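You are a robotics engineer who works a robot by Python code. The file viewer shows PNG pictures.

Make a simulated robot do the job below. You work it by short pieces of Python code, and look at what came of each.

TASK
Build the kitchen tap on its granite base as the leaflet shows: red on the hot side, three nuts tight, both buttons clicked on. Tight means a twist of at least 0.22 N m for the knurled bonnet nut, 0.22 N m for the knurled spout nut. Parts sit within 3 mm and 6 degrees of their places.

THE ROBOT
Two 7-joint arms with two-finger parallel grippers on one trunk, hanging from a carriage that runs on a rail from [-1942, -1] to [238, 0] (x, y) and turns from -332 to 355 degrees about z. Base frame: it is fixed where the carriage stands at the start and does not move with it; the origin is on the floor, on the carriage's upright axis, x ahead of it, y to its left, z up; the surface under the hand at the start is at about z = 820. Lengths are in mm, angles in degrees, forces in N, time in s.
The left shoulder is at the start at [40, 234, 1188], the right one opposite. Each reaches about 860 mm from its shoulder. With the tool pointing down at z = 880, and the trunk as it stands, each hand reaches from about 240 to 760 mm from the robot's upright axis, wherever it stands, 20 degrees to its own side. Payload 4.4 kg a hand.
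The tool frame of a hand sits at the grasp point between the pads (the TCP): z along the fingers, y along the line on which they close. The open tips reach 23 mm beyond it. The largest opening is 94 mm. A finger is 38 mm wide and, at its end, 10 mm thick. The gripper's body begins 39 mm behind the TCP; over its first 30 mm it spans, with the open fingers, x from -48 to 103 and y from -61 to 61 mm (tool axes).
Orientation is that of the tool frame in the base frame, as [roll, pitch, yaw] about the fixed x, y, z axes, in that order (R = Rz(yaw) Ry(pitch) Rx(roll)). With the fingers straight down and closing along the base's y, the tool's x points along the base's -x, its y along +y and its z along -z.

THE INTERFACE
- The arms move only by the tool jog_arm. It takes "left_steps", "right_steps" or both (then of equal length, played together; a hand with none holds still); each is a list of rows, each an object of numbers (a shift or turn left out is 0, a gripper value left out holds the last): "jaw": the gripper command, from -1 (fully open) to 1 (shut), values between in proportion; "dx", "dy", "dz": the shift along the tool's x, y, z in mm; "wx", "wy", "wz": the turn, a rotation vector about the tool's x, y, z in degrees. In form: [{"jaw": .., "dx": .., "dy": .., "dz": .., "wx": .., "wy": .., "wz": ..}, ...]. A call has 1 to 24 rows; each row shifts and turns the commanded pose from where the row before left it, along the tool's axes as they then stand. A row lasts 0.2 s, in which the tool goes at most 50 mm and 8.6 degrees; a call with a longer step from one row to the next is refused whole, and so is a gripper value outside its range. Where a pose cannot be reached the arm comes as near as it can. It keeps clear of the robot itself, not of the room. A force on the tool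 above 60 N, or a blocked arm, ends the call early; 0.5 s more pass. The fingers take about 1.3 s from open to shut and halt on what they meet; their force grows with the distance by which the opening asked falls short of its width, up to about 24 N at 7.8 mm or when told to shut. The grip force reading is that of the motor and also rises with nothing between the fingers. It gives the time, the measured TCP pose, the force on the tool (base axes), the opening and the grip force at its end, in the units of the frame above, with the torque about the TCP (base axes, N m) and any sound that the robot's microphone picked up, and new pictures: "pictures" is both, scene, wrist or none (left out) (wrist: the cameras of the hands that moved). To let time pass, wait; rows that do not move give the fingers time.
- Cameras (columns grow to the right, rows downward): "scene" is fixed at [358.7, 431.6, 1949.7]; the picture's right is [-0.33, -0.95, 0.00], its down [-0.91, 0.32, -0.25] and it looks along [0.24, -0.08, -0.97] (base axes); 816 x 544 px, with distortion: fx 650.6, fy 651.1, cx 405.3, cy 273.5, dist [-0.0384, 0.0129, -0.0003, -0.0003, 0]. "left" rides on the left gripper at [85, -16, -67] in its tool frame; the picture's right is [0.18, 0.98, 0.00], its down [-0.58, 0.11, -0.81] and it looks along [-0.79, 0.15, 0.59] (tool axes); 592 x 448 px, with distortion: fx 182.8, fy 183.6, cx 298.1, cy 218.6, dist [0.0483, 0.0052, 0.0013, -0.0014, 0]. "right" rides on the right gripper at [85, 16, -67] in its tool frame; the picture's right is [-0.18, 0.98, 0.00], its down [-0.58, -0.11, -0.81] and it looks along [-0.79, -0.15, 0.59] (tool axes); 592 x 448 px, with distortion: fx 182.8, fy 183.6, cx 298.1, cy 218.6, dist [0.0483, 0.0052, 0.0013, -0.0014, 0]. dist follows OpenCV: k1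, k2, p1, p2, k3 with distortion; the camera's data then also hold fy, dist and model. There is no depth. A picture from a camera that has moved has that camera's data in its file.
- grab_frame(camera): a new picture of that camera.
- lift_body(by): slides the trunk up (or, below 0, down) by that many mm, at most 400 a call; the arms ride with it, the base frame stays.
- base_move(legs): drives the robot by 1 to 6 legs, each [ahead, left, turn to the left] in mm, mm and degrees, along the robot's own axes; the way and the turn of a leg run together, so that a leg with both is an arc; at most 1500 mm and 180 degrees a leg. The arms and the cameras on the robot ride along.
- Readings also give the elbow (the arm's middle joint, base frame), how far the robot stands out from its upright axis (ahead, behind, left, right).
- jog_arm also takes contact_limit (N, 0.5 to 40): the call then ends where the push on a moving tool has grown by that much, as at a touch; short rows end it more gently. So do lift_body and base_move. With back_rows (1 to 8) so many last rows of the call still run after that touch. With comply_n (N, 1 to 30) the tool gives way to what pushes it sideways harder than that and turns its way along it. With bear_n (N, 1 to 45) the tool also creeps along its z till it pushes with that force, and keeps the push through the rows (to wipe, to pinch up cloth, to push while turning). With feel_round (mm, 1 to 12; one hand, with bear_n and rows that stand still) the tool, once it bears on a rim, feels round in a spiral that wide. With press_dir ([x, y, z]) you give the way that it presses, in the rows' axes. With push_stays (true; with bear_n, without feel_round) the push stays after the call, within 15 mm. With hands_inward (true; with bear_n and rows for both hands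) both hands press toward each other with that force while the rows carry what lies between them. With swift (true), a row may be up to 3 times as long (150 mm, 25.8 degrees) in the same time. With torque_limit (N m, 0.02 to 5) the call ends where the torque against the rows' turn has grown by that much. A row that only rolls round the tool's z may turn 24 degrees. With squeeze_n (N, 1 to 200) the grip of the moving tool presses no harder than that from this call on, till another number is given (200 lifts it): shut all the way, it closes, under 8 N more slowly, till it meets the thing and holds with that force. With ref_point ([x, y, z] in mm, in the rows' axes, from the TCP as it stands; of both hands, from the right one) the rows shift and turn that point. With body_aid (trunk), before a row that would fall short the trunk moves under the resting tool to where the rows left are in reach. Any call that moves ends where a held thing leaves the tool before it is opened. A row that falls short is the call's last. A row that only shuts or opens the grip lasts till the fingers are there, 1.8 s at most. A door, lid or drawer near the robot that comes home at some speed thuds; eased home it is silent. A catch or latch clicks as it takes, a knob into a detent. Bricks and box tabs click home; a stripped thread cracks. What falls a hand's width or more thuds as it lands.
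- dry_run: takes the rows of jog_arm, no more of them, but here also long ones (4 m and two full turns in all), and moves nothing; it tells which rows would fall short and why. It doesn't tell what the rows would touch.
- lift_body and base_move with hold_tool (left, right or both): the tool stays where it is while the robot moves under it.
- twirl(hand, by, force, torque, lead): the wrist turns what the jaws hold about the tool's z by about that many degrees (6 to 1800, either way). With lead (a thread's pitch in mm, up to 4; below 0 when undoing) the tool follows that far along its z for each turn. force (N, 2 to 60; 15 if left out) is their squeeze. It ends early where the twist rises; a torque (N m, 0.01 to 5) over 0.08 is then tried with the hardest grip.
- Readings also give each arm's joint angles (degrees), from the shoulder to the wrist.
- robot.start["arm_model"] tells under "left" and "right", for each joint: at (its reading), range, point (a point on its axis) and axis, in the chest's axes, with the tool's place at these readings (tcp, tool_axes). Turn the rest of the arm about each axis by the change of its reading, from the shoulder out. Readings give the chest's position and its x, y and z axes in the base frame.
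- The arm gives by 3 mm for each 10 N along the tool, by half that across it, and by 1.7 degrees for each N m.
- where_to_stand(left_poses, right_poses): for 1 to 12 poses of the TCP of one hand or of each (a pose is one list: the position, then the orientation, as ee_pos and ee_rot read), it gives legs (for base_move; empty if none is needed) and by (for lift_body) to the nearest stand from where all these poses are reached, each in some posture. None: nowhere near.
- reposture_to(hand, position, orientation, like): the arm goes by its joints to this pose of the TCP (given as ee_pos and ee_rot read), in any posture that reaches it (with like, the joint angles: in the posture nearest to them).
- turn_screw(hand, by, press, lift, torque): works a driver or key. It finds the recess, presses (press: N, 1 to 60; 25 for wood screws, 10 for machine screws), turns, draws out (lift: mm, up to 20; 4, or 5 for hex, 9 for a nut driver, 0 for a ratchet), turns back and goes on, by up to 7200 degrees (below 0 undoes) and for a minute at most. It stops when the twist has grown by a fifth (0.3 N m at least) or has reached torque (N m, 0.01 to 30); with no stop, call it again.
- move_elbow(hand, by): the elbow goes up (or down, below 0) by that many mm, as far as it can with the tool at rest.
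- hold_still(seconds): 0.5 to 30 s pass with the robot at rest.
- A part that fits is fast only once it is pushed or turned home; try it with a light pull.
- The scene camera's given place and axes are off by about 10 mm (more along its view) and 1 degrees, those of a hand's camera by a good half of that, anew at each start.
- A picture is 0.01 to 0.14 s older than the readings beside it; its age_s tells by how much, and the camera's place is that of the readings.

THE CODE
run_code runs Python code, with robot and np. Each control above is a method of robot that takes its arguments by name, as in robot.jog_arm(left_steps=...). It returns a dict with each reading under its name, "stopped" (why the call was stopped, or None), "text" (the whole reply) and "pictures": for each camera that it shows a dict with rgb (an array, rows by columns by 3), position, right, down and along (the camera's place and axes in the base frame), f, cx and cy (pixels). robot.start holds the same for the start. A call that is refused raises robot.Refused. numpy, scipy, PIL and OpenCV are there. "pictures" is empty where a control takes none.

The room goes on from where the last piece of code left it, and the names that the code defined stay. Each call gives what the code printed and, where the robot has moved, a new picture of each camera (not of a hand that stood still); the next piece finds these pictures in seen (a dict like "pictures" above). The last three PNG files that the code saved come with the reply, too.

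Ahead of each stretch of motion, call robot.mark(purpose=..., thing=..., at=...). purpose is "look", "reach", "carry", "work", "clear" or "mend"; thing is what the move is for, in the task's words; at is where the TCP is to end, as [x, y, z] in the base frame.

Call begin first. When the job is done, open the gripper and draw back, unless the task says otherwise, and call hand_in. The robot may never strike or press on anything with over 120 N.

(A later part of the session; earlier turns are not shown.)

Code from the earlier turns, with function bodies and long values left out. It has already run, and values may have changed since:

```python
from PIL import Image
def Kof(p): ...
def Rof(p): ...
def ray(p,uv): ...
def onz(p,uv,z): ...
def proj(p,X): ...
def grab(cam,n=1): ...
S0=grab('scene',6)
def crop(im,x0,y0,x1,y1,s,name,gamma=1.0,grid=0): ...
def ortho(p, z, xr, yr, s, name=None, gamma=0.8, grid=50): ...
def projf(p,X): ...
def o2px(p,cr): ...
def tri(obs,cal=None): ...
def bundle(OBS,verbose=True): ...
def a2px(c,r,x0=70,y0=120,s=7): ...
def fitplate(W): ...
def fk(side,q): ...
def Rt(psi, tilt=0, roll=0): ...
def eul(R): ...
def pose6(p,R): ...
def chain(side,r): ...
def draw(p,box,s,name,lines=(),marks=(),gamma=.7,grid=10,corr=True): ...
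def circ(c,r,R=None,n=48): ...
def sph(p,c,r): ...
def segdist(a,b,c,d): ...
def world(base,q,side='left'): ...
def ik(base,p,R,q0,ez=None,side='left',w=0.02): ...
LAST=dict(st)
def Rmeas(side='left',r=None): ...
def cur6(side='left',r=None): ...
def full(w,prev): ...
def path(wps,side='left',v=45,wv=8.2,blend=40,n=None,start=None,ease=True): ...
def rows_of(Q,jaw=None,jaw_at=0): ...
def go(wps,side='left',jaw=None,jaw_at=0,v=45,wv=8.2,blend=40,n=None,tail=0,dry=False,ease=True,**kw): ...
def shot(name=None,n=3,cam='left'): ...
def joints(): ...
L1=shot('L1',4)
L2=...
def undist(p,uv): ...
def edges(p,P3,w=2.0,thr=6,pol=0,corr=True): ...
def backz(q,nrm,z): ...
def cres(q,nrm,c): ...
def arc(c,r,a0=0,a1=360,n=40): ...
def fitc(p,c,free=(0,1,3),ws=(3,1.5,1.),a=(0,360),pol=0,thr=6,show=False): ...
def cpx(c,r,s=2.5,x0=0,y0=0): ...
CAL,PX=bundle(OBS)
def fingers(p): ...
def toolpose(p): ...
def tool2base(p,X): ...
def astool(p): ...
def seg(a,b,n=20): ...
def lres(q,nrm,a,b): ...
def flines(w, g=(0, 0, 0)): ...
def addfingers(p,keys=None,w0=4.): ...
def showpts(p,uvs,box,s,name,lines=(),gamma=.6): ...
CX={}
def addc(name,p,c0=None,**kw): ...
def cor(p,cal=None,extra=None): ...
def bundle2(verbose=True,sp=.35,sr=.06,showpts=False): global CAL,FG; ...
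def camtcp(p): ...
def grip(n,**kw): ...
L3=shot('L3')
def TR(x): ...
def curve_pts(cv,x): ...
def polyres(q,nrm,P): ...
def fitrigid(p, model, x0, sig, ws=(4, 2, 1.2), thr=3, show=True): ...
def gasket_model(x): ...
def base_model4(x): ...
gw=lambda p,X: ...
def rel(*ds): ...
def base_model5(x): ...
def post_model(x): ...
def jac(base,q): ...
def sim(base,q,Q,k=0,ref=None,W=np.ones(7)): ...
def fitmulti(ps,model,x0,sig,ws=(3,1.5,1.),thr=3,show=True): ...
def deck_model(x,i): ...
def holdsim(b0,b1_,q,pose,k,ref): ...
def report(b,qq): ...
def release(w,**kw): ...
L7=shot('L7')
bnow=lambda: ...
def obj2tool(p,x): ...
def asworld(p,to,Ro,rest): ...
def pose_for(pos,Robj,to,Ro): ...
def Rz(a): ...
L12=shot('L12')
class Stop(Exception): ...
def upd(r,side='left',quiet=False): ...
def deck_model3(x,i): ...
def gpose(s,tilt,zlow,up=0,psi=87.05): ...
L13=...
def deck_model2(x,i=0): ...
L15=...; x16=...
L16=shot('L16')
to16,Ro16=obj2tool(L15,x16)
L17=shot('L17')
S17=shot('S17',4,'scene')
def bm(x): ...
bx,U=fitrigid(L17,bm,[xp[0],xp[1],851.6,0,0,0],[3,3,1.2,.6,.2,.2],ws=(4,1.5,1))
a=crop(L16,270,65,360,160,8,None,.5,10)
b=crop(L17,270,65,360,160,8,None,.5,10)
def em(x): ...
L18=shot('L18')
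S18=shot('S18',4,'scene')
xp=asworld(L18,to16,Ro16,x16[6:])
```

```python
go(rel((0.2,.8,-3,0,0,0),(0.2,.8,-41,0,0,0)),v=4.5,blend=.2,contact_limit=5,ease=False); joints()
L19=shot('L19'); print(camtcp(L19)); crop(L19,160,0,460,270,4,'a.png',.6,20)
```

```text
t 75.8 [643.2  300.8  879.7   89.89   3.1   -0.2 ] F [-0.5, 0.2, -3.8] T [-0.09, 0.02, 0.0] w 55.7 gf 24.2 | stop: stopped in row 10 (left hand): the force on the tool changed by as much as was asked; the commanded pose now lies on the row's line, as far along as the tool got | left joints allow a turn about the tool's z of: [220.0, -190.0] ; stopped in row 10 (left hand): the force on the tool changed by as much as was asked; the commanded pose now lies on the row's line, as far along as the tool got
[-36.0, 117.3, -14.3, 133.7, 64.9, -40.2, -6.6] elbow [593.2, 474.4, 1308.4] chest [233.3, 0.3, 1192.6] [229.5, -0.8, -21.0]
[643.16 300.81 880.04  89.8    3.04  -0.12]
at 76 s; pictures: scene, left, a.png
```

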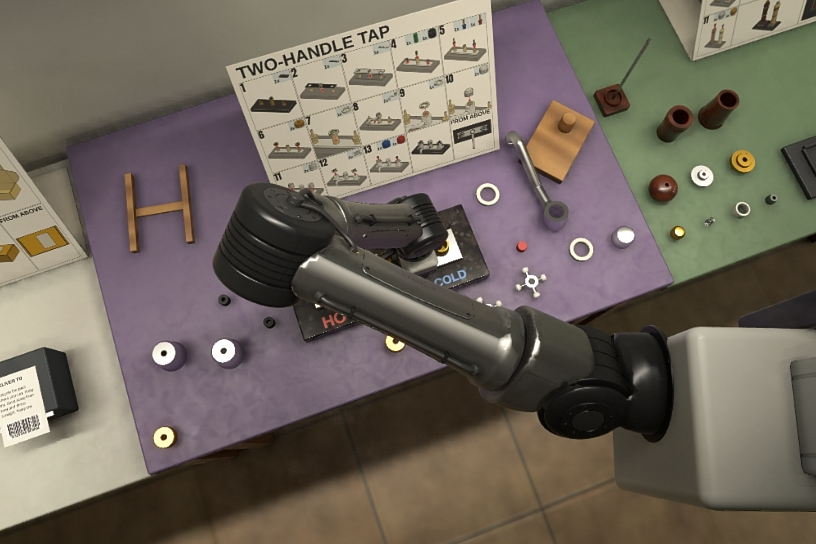

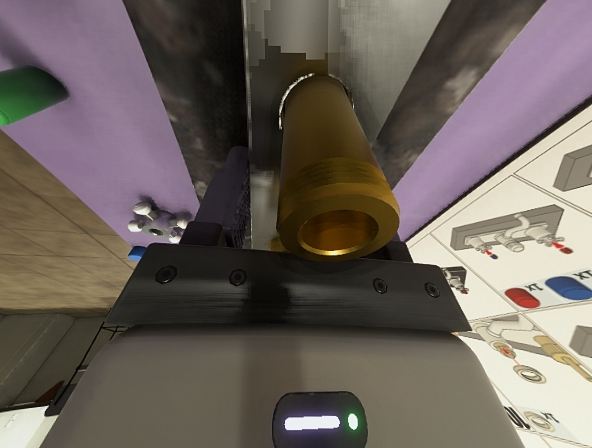

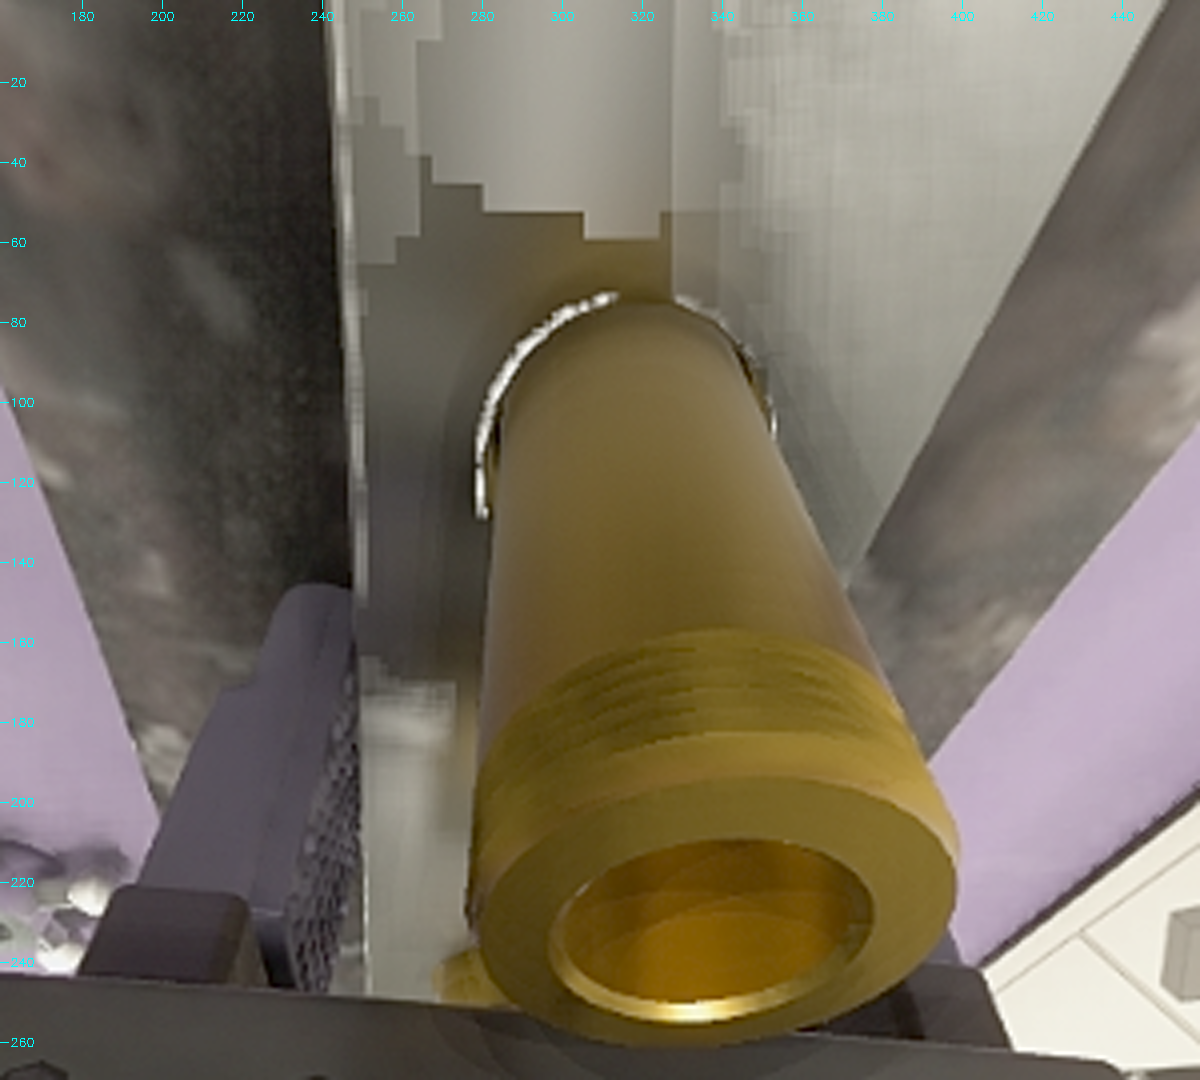

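```python
robot.mark(purpose='clear',thing='deck plate',at=[641,297,985])
release(76)
go([(641.5,297,905,90,3,0),(641,297,975,95,2,0),(630,380,990,150,0,0)],v=40,blend=[10,40])
robot.mark(purpose='reach',thing='black seat',at=[629.5,563,846])
upd(robot.base_move(legs=[[0,0,36]],hold_tool='left')); joints(); print(LAST['right_ee_pos'])
L20=shot('L20'); S20=shot('S20',4,'scene'); crop(L20,0,0,592,280,2.5,'a.png',.7,20)
```

```text
t 76.5 [643.1  300.7  879.6   89.89   3.1   -0.2 ] F [-0.3, 0.1, -0.3] T [0.04, -0.01, -0.02] w 75.7 gf 0.1 | stop: None | left joints allow a turn about the tool's z of: [220.0, -190.0]
t 79.2 [630.6 380.6 990.3 149.9   0.2   0.2] F [-0.6, 0.0, 0.0] T [0.03, -0.04, -0.01] w 75.7 gf 0.0 | stop: None | left joints allow a turn about the tool's z of: [180.0, -190.0]
t 84.7 [627.9 380.  990.6 150.    0.4   0. ] F [0.0, 0.5, -0.1] T [0.0, 0.01, 0.04] w 75.7 gf 0.0 | stop: None | 
[-50.1, 147.0, 24.8, 112.4, 114.3, -44.9, 4.5] elbow [415.0, 492.9, 1377.7] chest [234.6, 0.1, 1190.9] [237.6, -1.2, 14.8]
[671.4, -277.6, 1175.6]
at 85 s; pictures: scene, right, left, a.png
```

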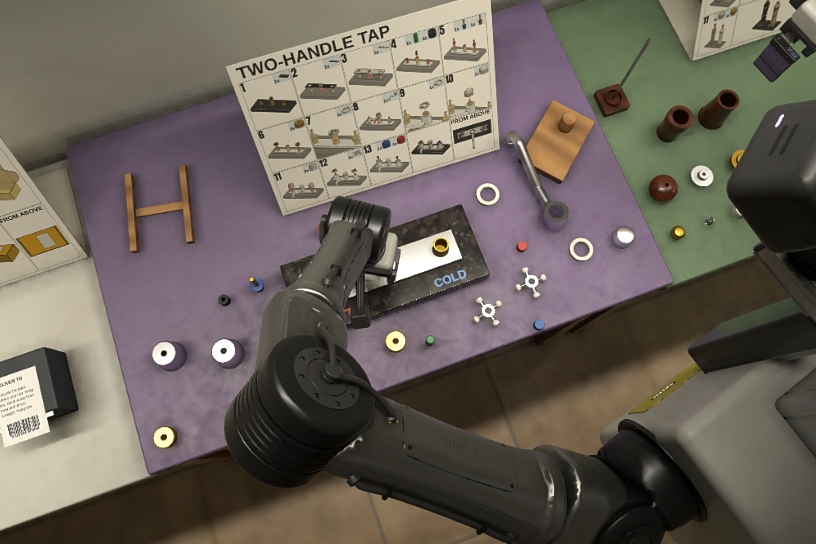

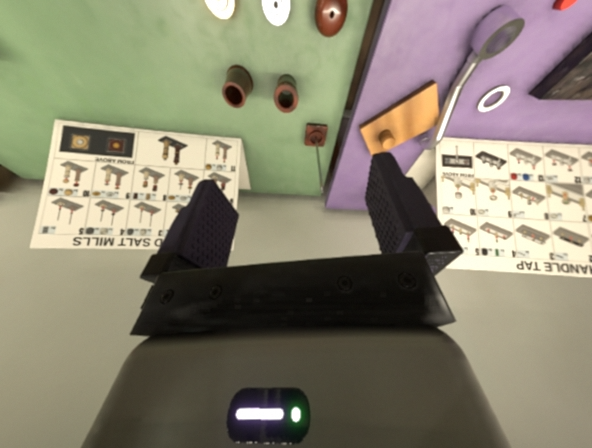

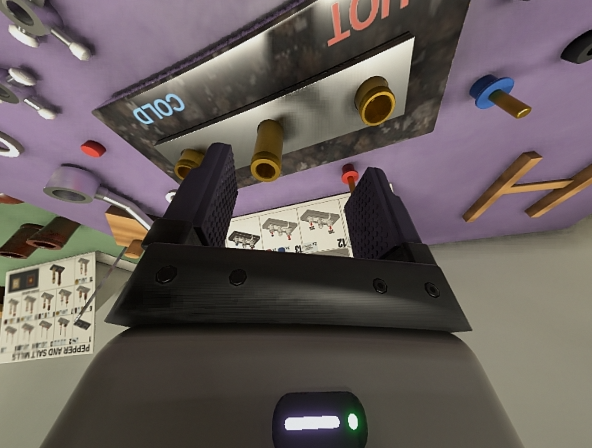

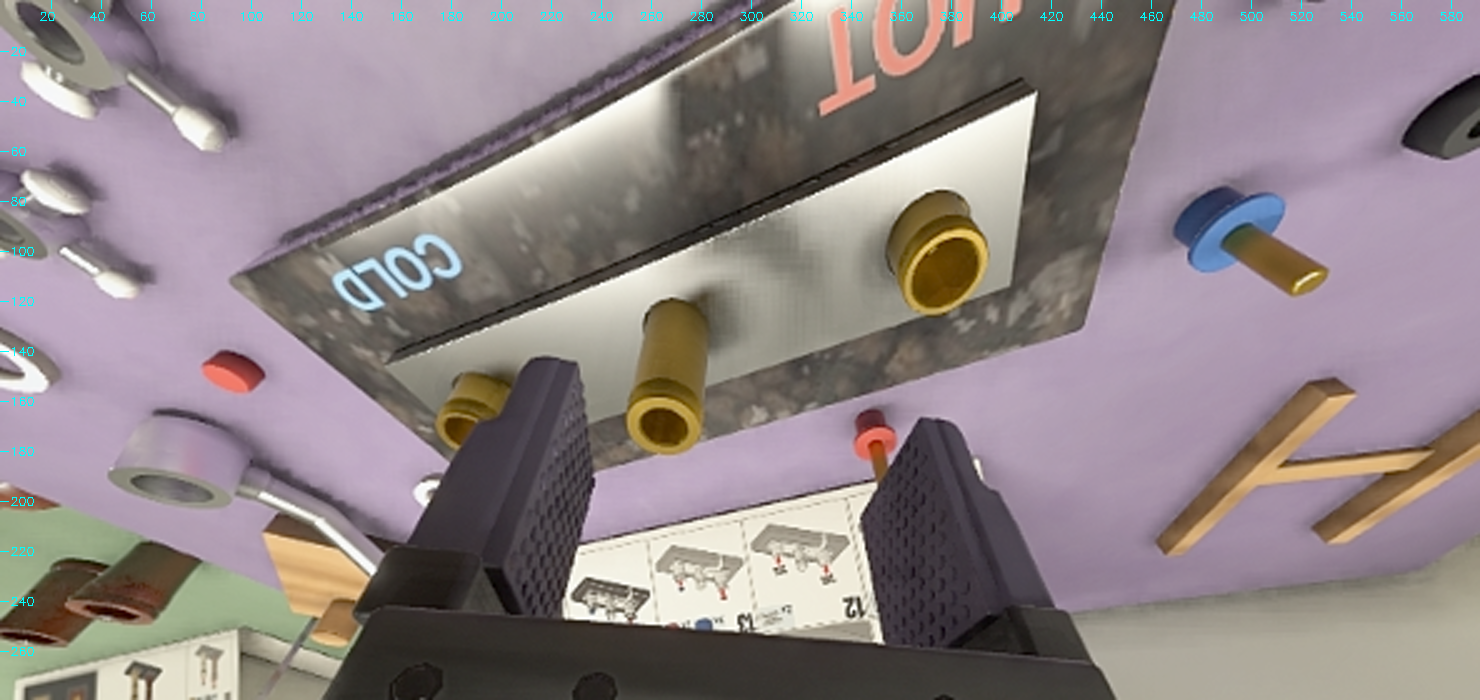

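```python
def asm_curves(d,which):
    Wb,Lb,Hd,Hs,Hm,Wd,Ld=d[:7]; C={}
    C['bF']=seg([-Wb,-160,0],[-Wb,160,0],40); C['bB']=seg([Wb,-160,0],[Wb,160,0],40); C['bL']=seg([-60,Lb,0],[60,Lb,0],20); C['bR']=seg([-60,-Lb,0],[60,-Lb,0],20)
    C['dF']=seg([-Wd,-125,Hd],[-Wd,125,Hd],40); C['dB']=seg([Wd,-125,Hd],[Wd,125,Hd],40); C['dL']=seg([-24,Ld,Hd],[24,Ld,Hd],12); C['dR']=seg([-24,-Ld,Hd],[24,-Ld,Hd],12)
    C['hot']=arc([0,101.6,Hs],10.5,n=36); C['cold']=arc([0,-101.6,Hs],10.5,n=36); C['mid']=arc([0,0,Hm],8.5,n=36)
    return [C[k] for k in which]
D0=[69.2,169.6,13,41.5,76.3,28,131.6]
def m20(x): return [(curve_pts(c,x),0) for c in asm_curves(x[6:],['bF','bB','bL','bR','dF','dB','dL','dR','hot','mid'])]
x20,U=fitrigid(L20,m20,[644,345.5,850.6,0,0,0]+D0,[3,3,3,.3,.15,.15,1,2,2,2,2,.5,.5],ws=(3,1.5,1))
showpts(L20,U,(80,0,480,210),3.6,'a.png',[P for P,_ in m20(x20)])
for nm,ps,c0 in (('seat1',(L1,L2,L7,S0),PX['seat1']),('seat2',(L7,L12,S0),PX['seat2'])):
    for p in ps:
        print(nm,p['name'],end=' '); 
        try: fitc(p,list(c0)+[3.7],ws=(3,1.5,1),show=True,pol=1,thr=3)
        except Exception as e: print('fail')
def cyl(c,r,z0,z1): return [circ([c[0],c[1],z0],r),circ([c[0],c[1],z1],r)]
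draw(L3,(480,155,560,215),14,'b.png',cyl(PX['seat1'],8.5,824,836),gamma=.5)
draw(L20,(460,65,540,125),14,'c.png',cyl(PX['bluetip'],9.5,824,845)+cyl(PX['bluetip'],13,845,847)+cyl(PX['bluetip'],4,847,883),gamma=.6)
```

```text
rigid [643.51 346.21 852.03  -0.    -0.47   0.01  67.38 168.52  12.79  39.77  75.5   27.83 132.02] n 247 / 251 rms 0.25
seat1 L1 fit [694.34 625.59 836.3    3.77] n 41 / 41 rms 0.07
seat1 L2 fit [695.11 625.57 836.3    3.87] n 41 / 41 rms 0.09
seat1 L7 fit [693.6  626.08 836.3    3.86] n 41 / 41 rms 0.11
seat1 S0 fit [694.01 626.05 836.3    3.48] n 41 / 41 rms 0.07
seat2 L7 fit [629.38 563.75 836.46   3.77] n 41 / 41 rms 0.08
seat2 L12 fit [630.7  563.65 836.46   3.87] n 41 / 41 rms 0.08
seat2 S0 fit [629.26 563.05 836.46   4.  ] n 41 / 41 rms 0.13
at 85 s; pictures: a.png, b.png, c.png
```

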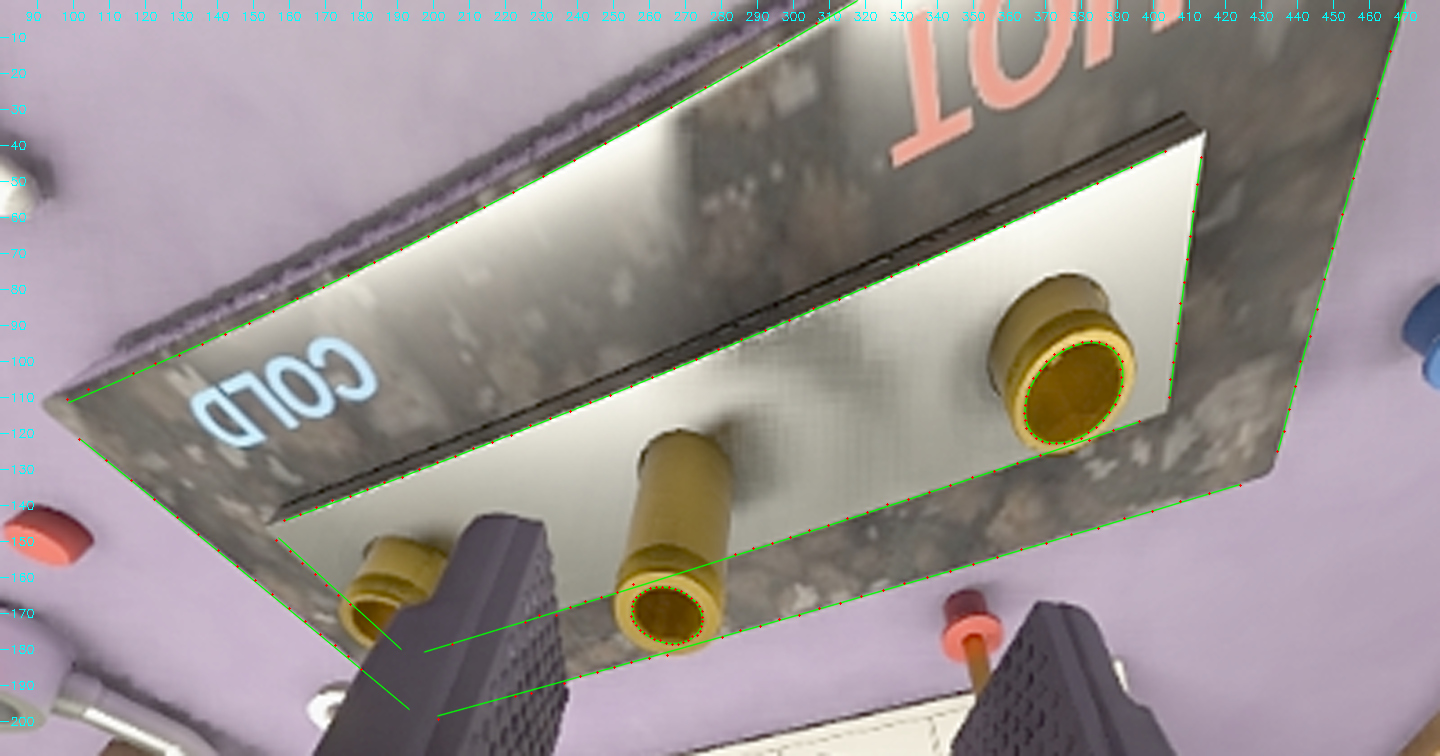

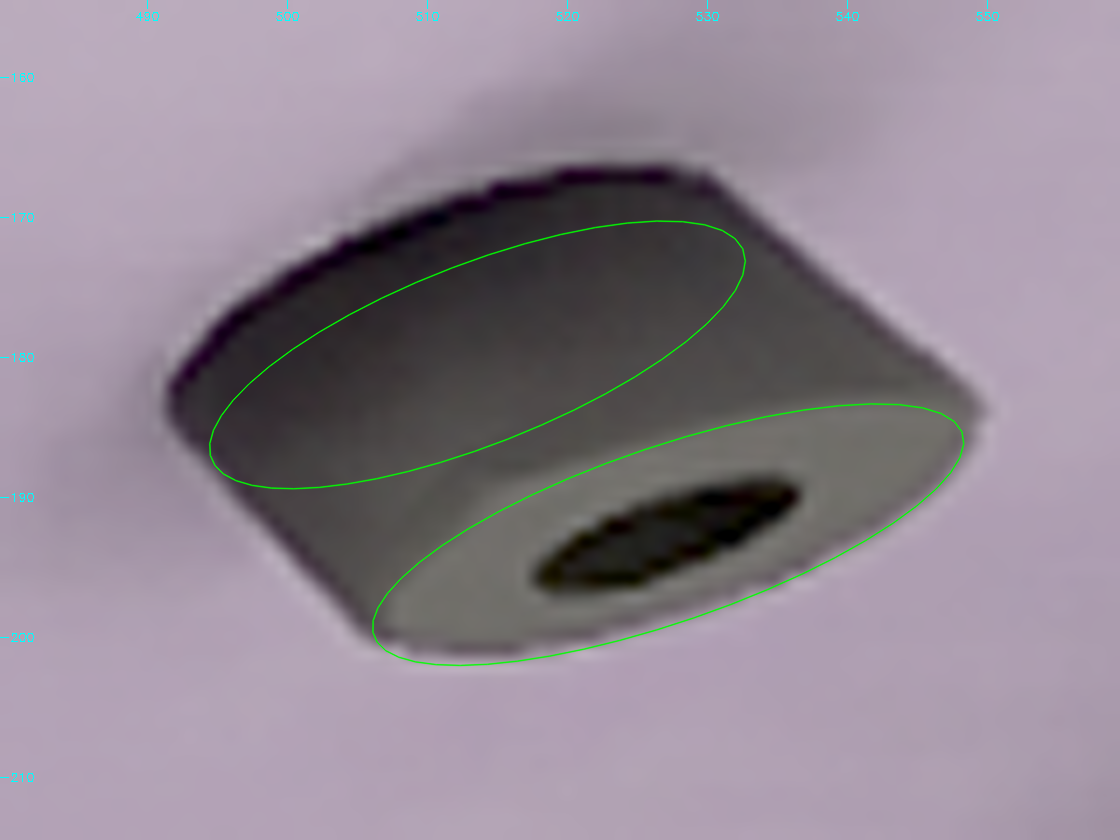

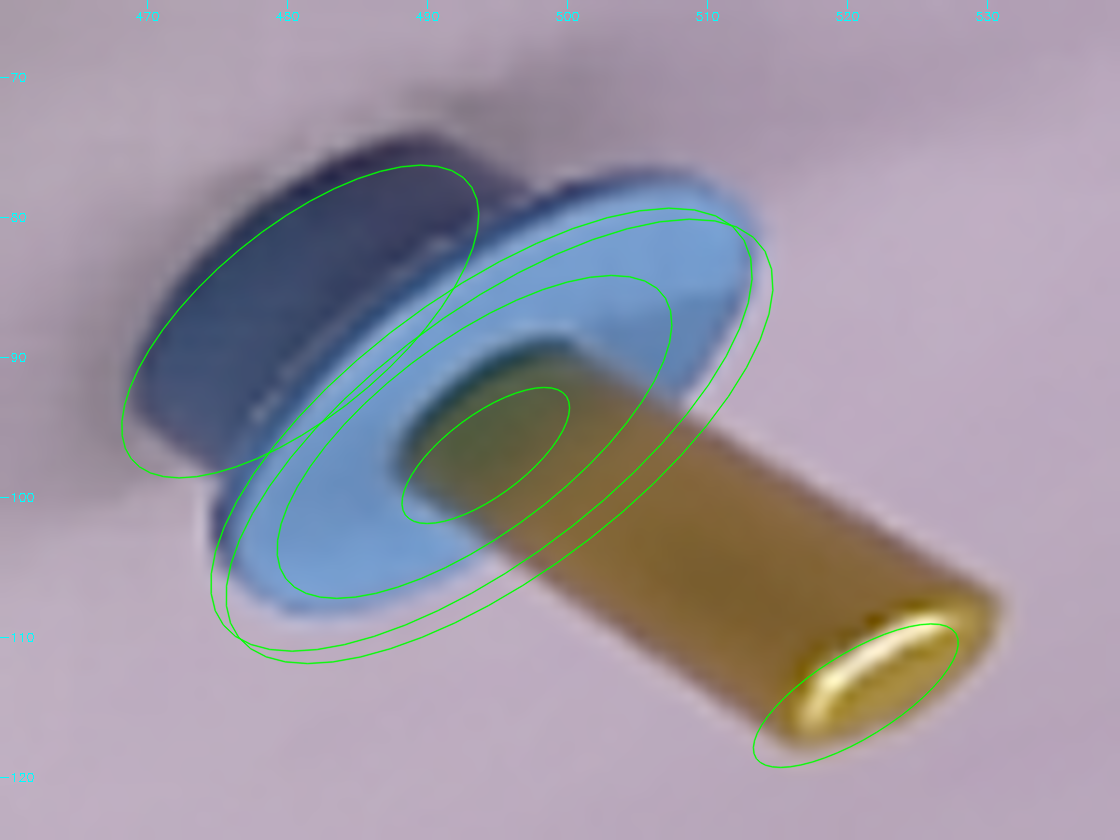

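```python
def sil(p,c,r,z0,z1,r1=None,n=10):
    o=cor(p)['position']; d=np.array(c[:2])-o[:2]; D=np.linalg.norm(d); a=np.arctan2(d[1],d[0]); out=[]
    r1=r if r1 is None else r1
    for s in (1,-1):
        f=lambda rr: np.array(c[:2])+rr*np.array([np.cos(a+s*(np.pi/2+np.arcsin(min(rr/D,1)))),np.sin(a+s*(np.pi/2+np.arcsin(min(rr/D,1))))])
        out.append(seg(list(f(r))+[z0],list(f(r1))+[z1],n))
    return out
def nearaz(p,c):
    d=cor(p)['position'][:2]-np.array(c[:2]); return np.degrees(np.arctan2(d[1],d[0]))
def intool(p,X):
    t,R=toolpose(p); return (np.array(X,float)-t)@R
robot.mark(purpose='reach',thing='black seat',at=[629.7,563.4,852])
go([(629.7,540,975,172),(629.7,563.4,915,180),(629.7,563.4,852.5,180)],jaw=34,v=36,blend=[50,25]); joints()
L21=shot('L21'); print(camtcp(L21))
def seat_model(p,bottom=True):
    def m(x):
        c=x[:3]; a=nearaz(p,c); cs=[(arc(c,x[3],n=36),0),(arc(c,x[4],n=24),0)]
        if bottom: cs+=[(arc([c[0],c[1],c[2]-x[5]],x[3],a-70,a+70,16),0)]
        return cs+[(s,0) for s in sil(p,c,x[3],c[2]-2,c[2]-12,n=6)]
    return m
m=seat_model(L21); xs_,U=fitrigid(L21,m,[629.7,563.4,836,9,3.8,14],[3,3,1.5,.3,.3,1],ws=(5,2,1))
print(intool(L21,xs_[:3])); showpts(L21,U,(240,130,350,230),9,'a.png',[P for P,_ in m(xs_)])
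```

```text
t 87.3 [630.5 565.2 859.6 180.   -0.    0.2] F [0.2, -1.2, 0.5] T [-0.01, 0.04, 0.03] w 33.9 gf 0.0 | stop: None | left hand out of reach, approached as far as the arm can: row 10 (row 10: joint 1, 2 at its end (1 is at the shoulder); short by 6.0 mm and 0.0 degrees) ; left joints allow a turn about the tool's z of: [160.0, -180.0]
[-66.3, 146.5, 5.5, 85.1, 143.3, -31.0, -11.5] elbow [448.3, 509.4, 1289.1] chest [234.9, -0.1, 1191.8] [237.5, -1.2, 14.8]
[630.89 566.09 861.17 179.87   0.12   0.18]
rigid [629.28 563.75 836.23   9.03   3.91  15.16] n 68 / 68 rms 0.35
[ 1.55 -2.26 24.95]
at 87 s; pictures: scene, left, a.png
```

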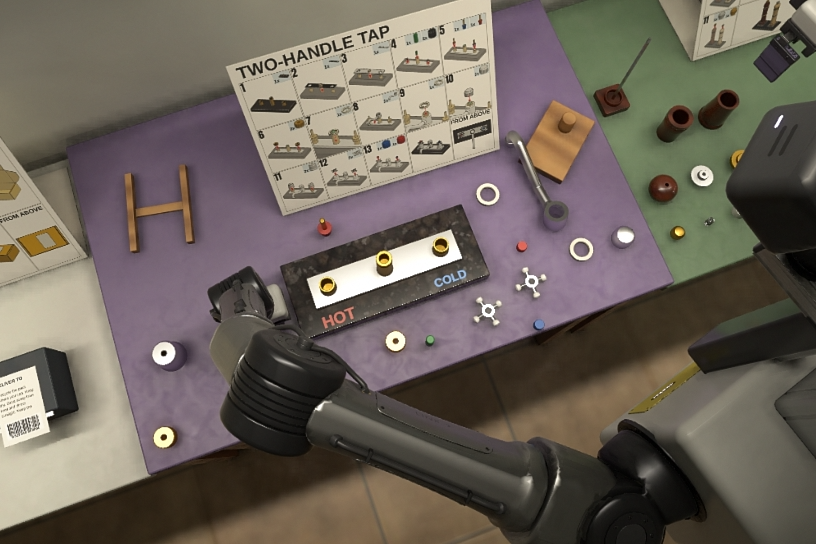

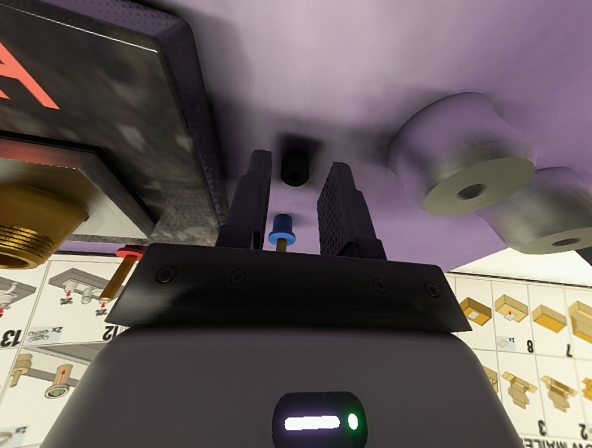

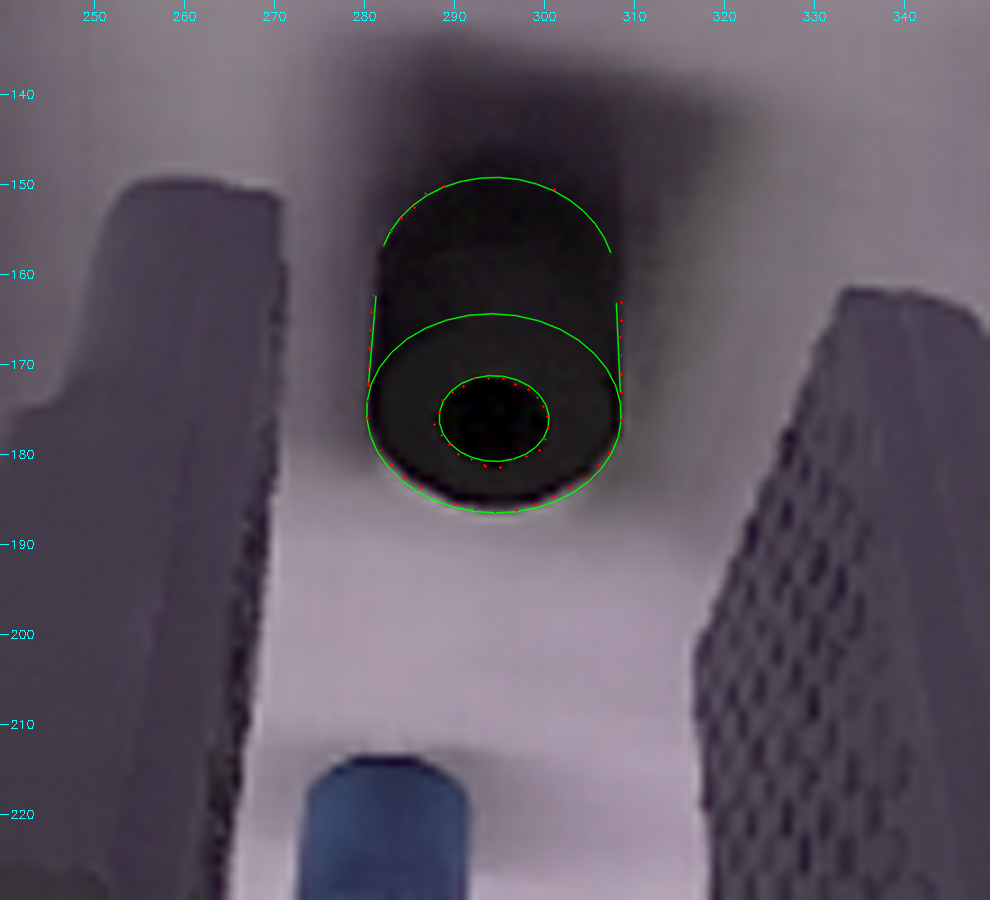

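```python
q=np.array(LAST['left_joint angles']); c=cur6(); q[0]=-65; q[1]=146
for ez in (1280,1260,1230,1200,1160,1120,1080,1040,1000):
    q,e=ik(bnow(),c[:3],Rt(*c[3:]),q,ez=ez,w=.002); print(ez,q.round(),round(e,1),world(bnow(),q)[2][3].round())
```

```text
1280 [-66. 146.   6.  86. 141. -31. -10.] 1.8 [ 447.  514. 1290.]
1260 [-66. 143.   9.  86. 136. -32.  -6.] 3.5 [ 438.  523. 1287.]
1230 [-66. 141.  11.  87. 131. -34.  -3.] 5.7 [ 429.  531. 1284.]
1200 [-66. 140.  13.  87. 128. -35.  -1.] 7.7 [ 422.  537. 1282.]
1160 [-66. 138.  15.  88. 124. -36.   1.] 10.1 [ 414.  543. 1280.]
1120 [-66. 137.  16.  88. 122. -37.   2.] 12.4 [ 407.  547. 1277.]
1080 [-66. 135.  17.  89. 120. -38.   3.] 14.6 [ 401.  552. 1276.]
1040 [-66. 134.  18.  89. 118. -39.   4.] 16.8 [ 396.  555. 1274.]
1000 [-66. 133.  20.  90. 116. -39.   5.] 18.9 [ 390.  559. 1272.]
at 87 s; pictures: none, as the robot has not moved
```

```python
upd(robot.lift_body(by=-8.5))
L22=shot('L22'); m=seat_model(L22,False); xs_,U=fitrigid(L22,m,[629.3,563.7,836,9,3.9,14.5],[3,3,1.2,.1,.2,1],ws=(5,2,1)); print(intool(L22,xs_[:3]))
if 13<intool(L22,xs_[:3])[2]<18.5:
    grip(8); joints()
    L23=shot('L23'); m=seat_model(L23,False); xs_,U=fitrigid(L23,m,[629.3,566,836,9,3.9,14.5],[3,3,1.2,.1,.2,1],ws=(5,2,1)); print(intool(L23,xs_[:3]))
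    showpts(L23,U,(240,130,350,230),9,'a.png',[P for P,_ in m(xs_)],gamma=.45)
    print(robot.dry_run(left_steps=rows_of(path(rel((0,0,60),(0,-30,160)))))['text'])
    for tgt in ((644.4,447,1000),(644.4,447,925),(644,243,925),(629,563,852),(467,124,846),(560,-80,860),(627,742,870)):
        q,e=ik(bnow(),np.array(tgt),Rt(180),np.array([50,50,-30,100,60,-95,10.]),ez=1130,w=.005); print(tgt,q.round(),round(e,1))
```

```text
t 88.1 [632.3 565.9 851.8 179.9   0.1   0.2] F [0.6, -0.1, 0.5] T [-0.01, 0.02, -0.03] w 33.9 gf 0.1 | stop: None | 
rigid [629.12 563.85 835.61   8.97   3.93  14.5 ] n 57 / 59 rms 0.34
[ 1.45 -2.22 16.19]
t 90.0 [632.3 565.9 851.8 179.9   0.1   0.2] F [0.1, 0.5, -0.7] T [0.05, 0.01, 0.0] w 17.6 gf 7.6 | stop: None | left joints allow a turn about the tool's z of: [160.0, -180.0]
[-66.8, 146.4, 5.9, 84.8, 142.8, -31.0, -11.3] elbow [448.3, 513.8, 1281.5] chest [234.0, -1.0, 1184.8] [237.6, -1.2, 14.8]
rigid [629.2  566.79 835.85   8.45   3.9   14.5 ] n 38 / 41 rms 0.36
[ 1.36  0.72 15.83]
every row is in reach
(644.4, 447, 1000) [ 73.  57. -72. 104.  83. -96.  30.] 0.0
(644.4, 447, 925) [ 76.  58. -86. 102.  81. -83.  30.] 0.0
(644, 243, 925) [ 80.  37. -95. 113.  79. -83.  61.] 0.0
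(629, 563, 852) [ 76.  61. -97.  86.  84. -70.  11.] 0.0
(467, 124, 846) [  84.   18. -123.  135.   60.  -71.  108.] 0.0
(560, -80, 860) [  83.  -12. -112.  100.   79.  -72.  100.] 0.0
(627, 742, 870) [ 78.  55. -99.  45.  99. -72. -26.] 0.0
at 90 s; pictures: scene, right, left, a.png
```

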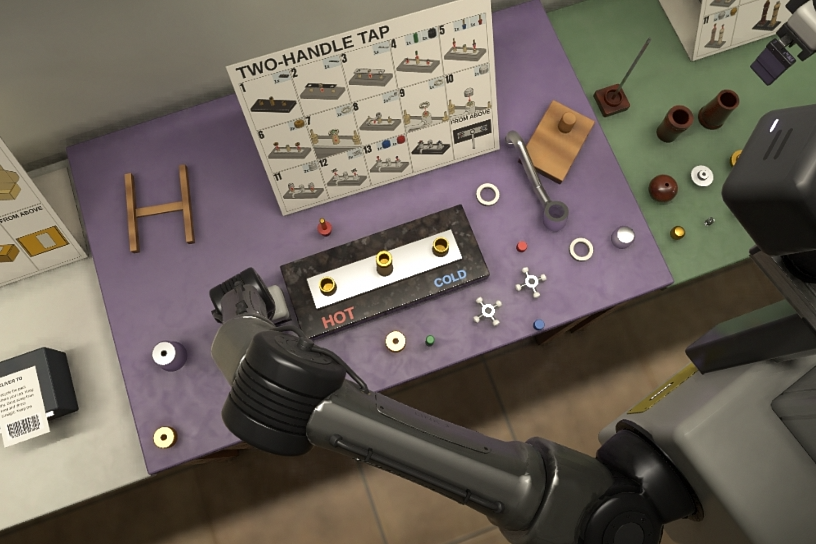

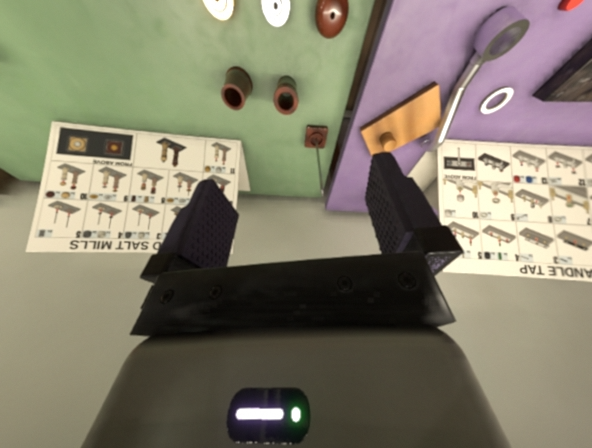

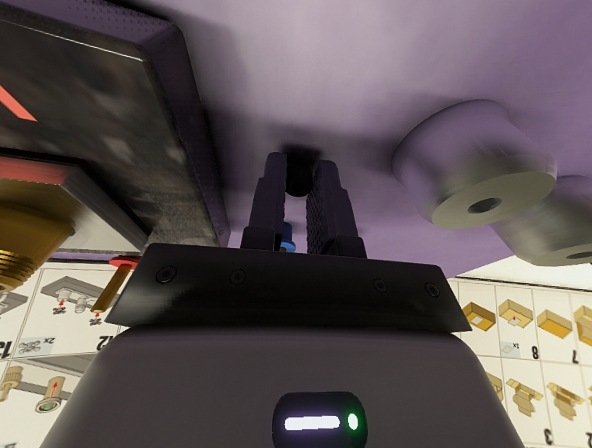

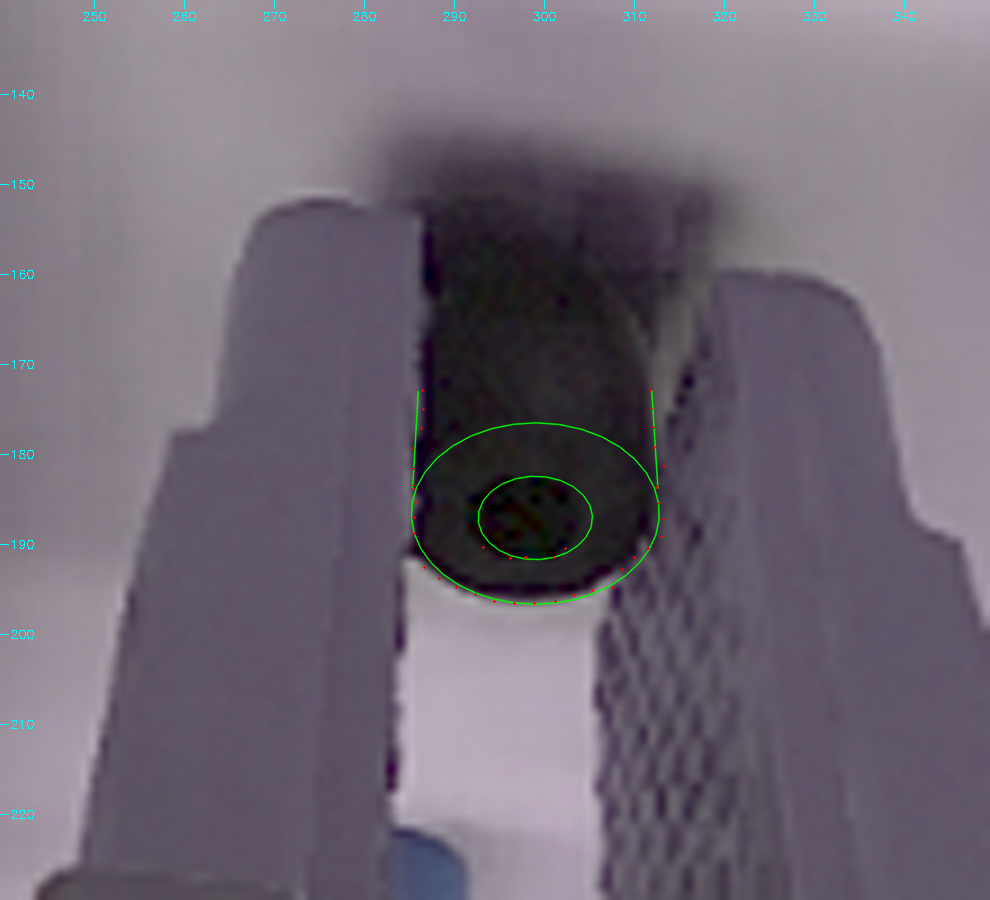

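```python
robot.mark(purpose='carry',thing='black seat',at=[645.8,447,916])
go(rel((0,0,70),(0,-25,165)),v=42)
r=upd(robot.reposture_to(hand='left',position=[645.8,447,1000],orientation=[180,0,180],like=[62,57,-60,104,76,-99,30])); joints()
go([(645.8,447,930,180)],v=30); joints()
L24=shot('L24'); print(camtcp(L24))
draw(L24,(60,0,460,270),3.6,'a.png',[curve_pts(c,np.array([644.4,345.5,851.5,0,0,0])) for c in asm_curves(x20[6:],['bF','bB','bL','dF','dB','dL','hot','mid'])],gamma=.6,grid=20)
```

```text
t 91.7 [ 631.4  541.3 1015.5  179.9    0.1    0.1] F [-0.5, 0.3, 0.2] T [0.01, 0.0, 0.02] w 17.6 gf 7.0 | stop: None | left joints allow a turn about the tool's z of: [180.0, -170.0]
t 96.5 [644.4 447.  999.8 180.1  -0.1   0.1] F [-0.1, 0.8, 0.0] T [0.0, 0.0, 0.01] w 17.6 gf 6.5 | stop: None | 
[65.0, 54.8, -59.2, 103.9, 78.4, -102.7, 29.1] elbow [352.4, 574.8, 1094.2] chest [234.4, -0.5, 1182.3] [237.6, -1.2, 14.8]
t 97.7 [647.  447.2 931.8 180.1  -0.    0.1] F [-0.2, -0.6, -0.1] T [0.01, 0.02, -0.04] w 17.6 gf 6.6 | stop: None | left joints allow a turn about the tool's z of: [200.0, -150.0]
[58.6, 54.1, -61.4, 102.0, 73.1, -95.7, 27.6] elbow [343.4, 569.4, 1068.9] chest [234.4, -0.5, 1182.3] [237.6, -1.2, 14.8]
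[647.22 446.61 931.   180.09   0.05   0.11]
at 98 s; pictures: scene, left, a.png
```

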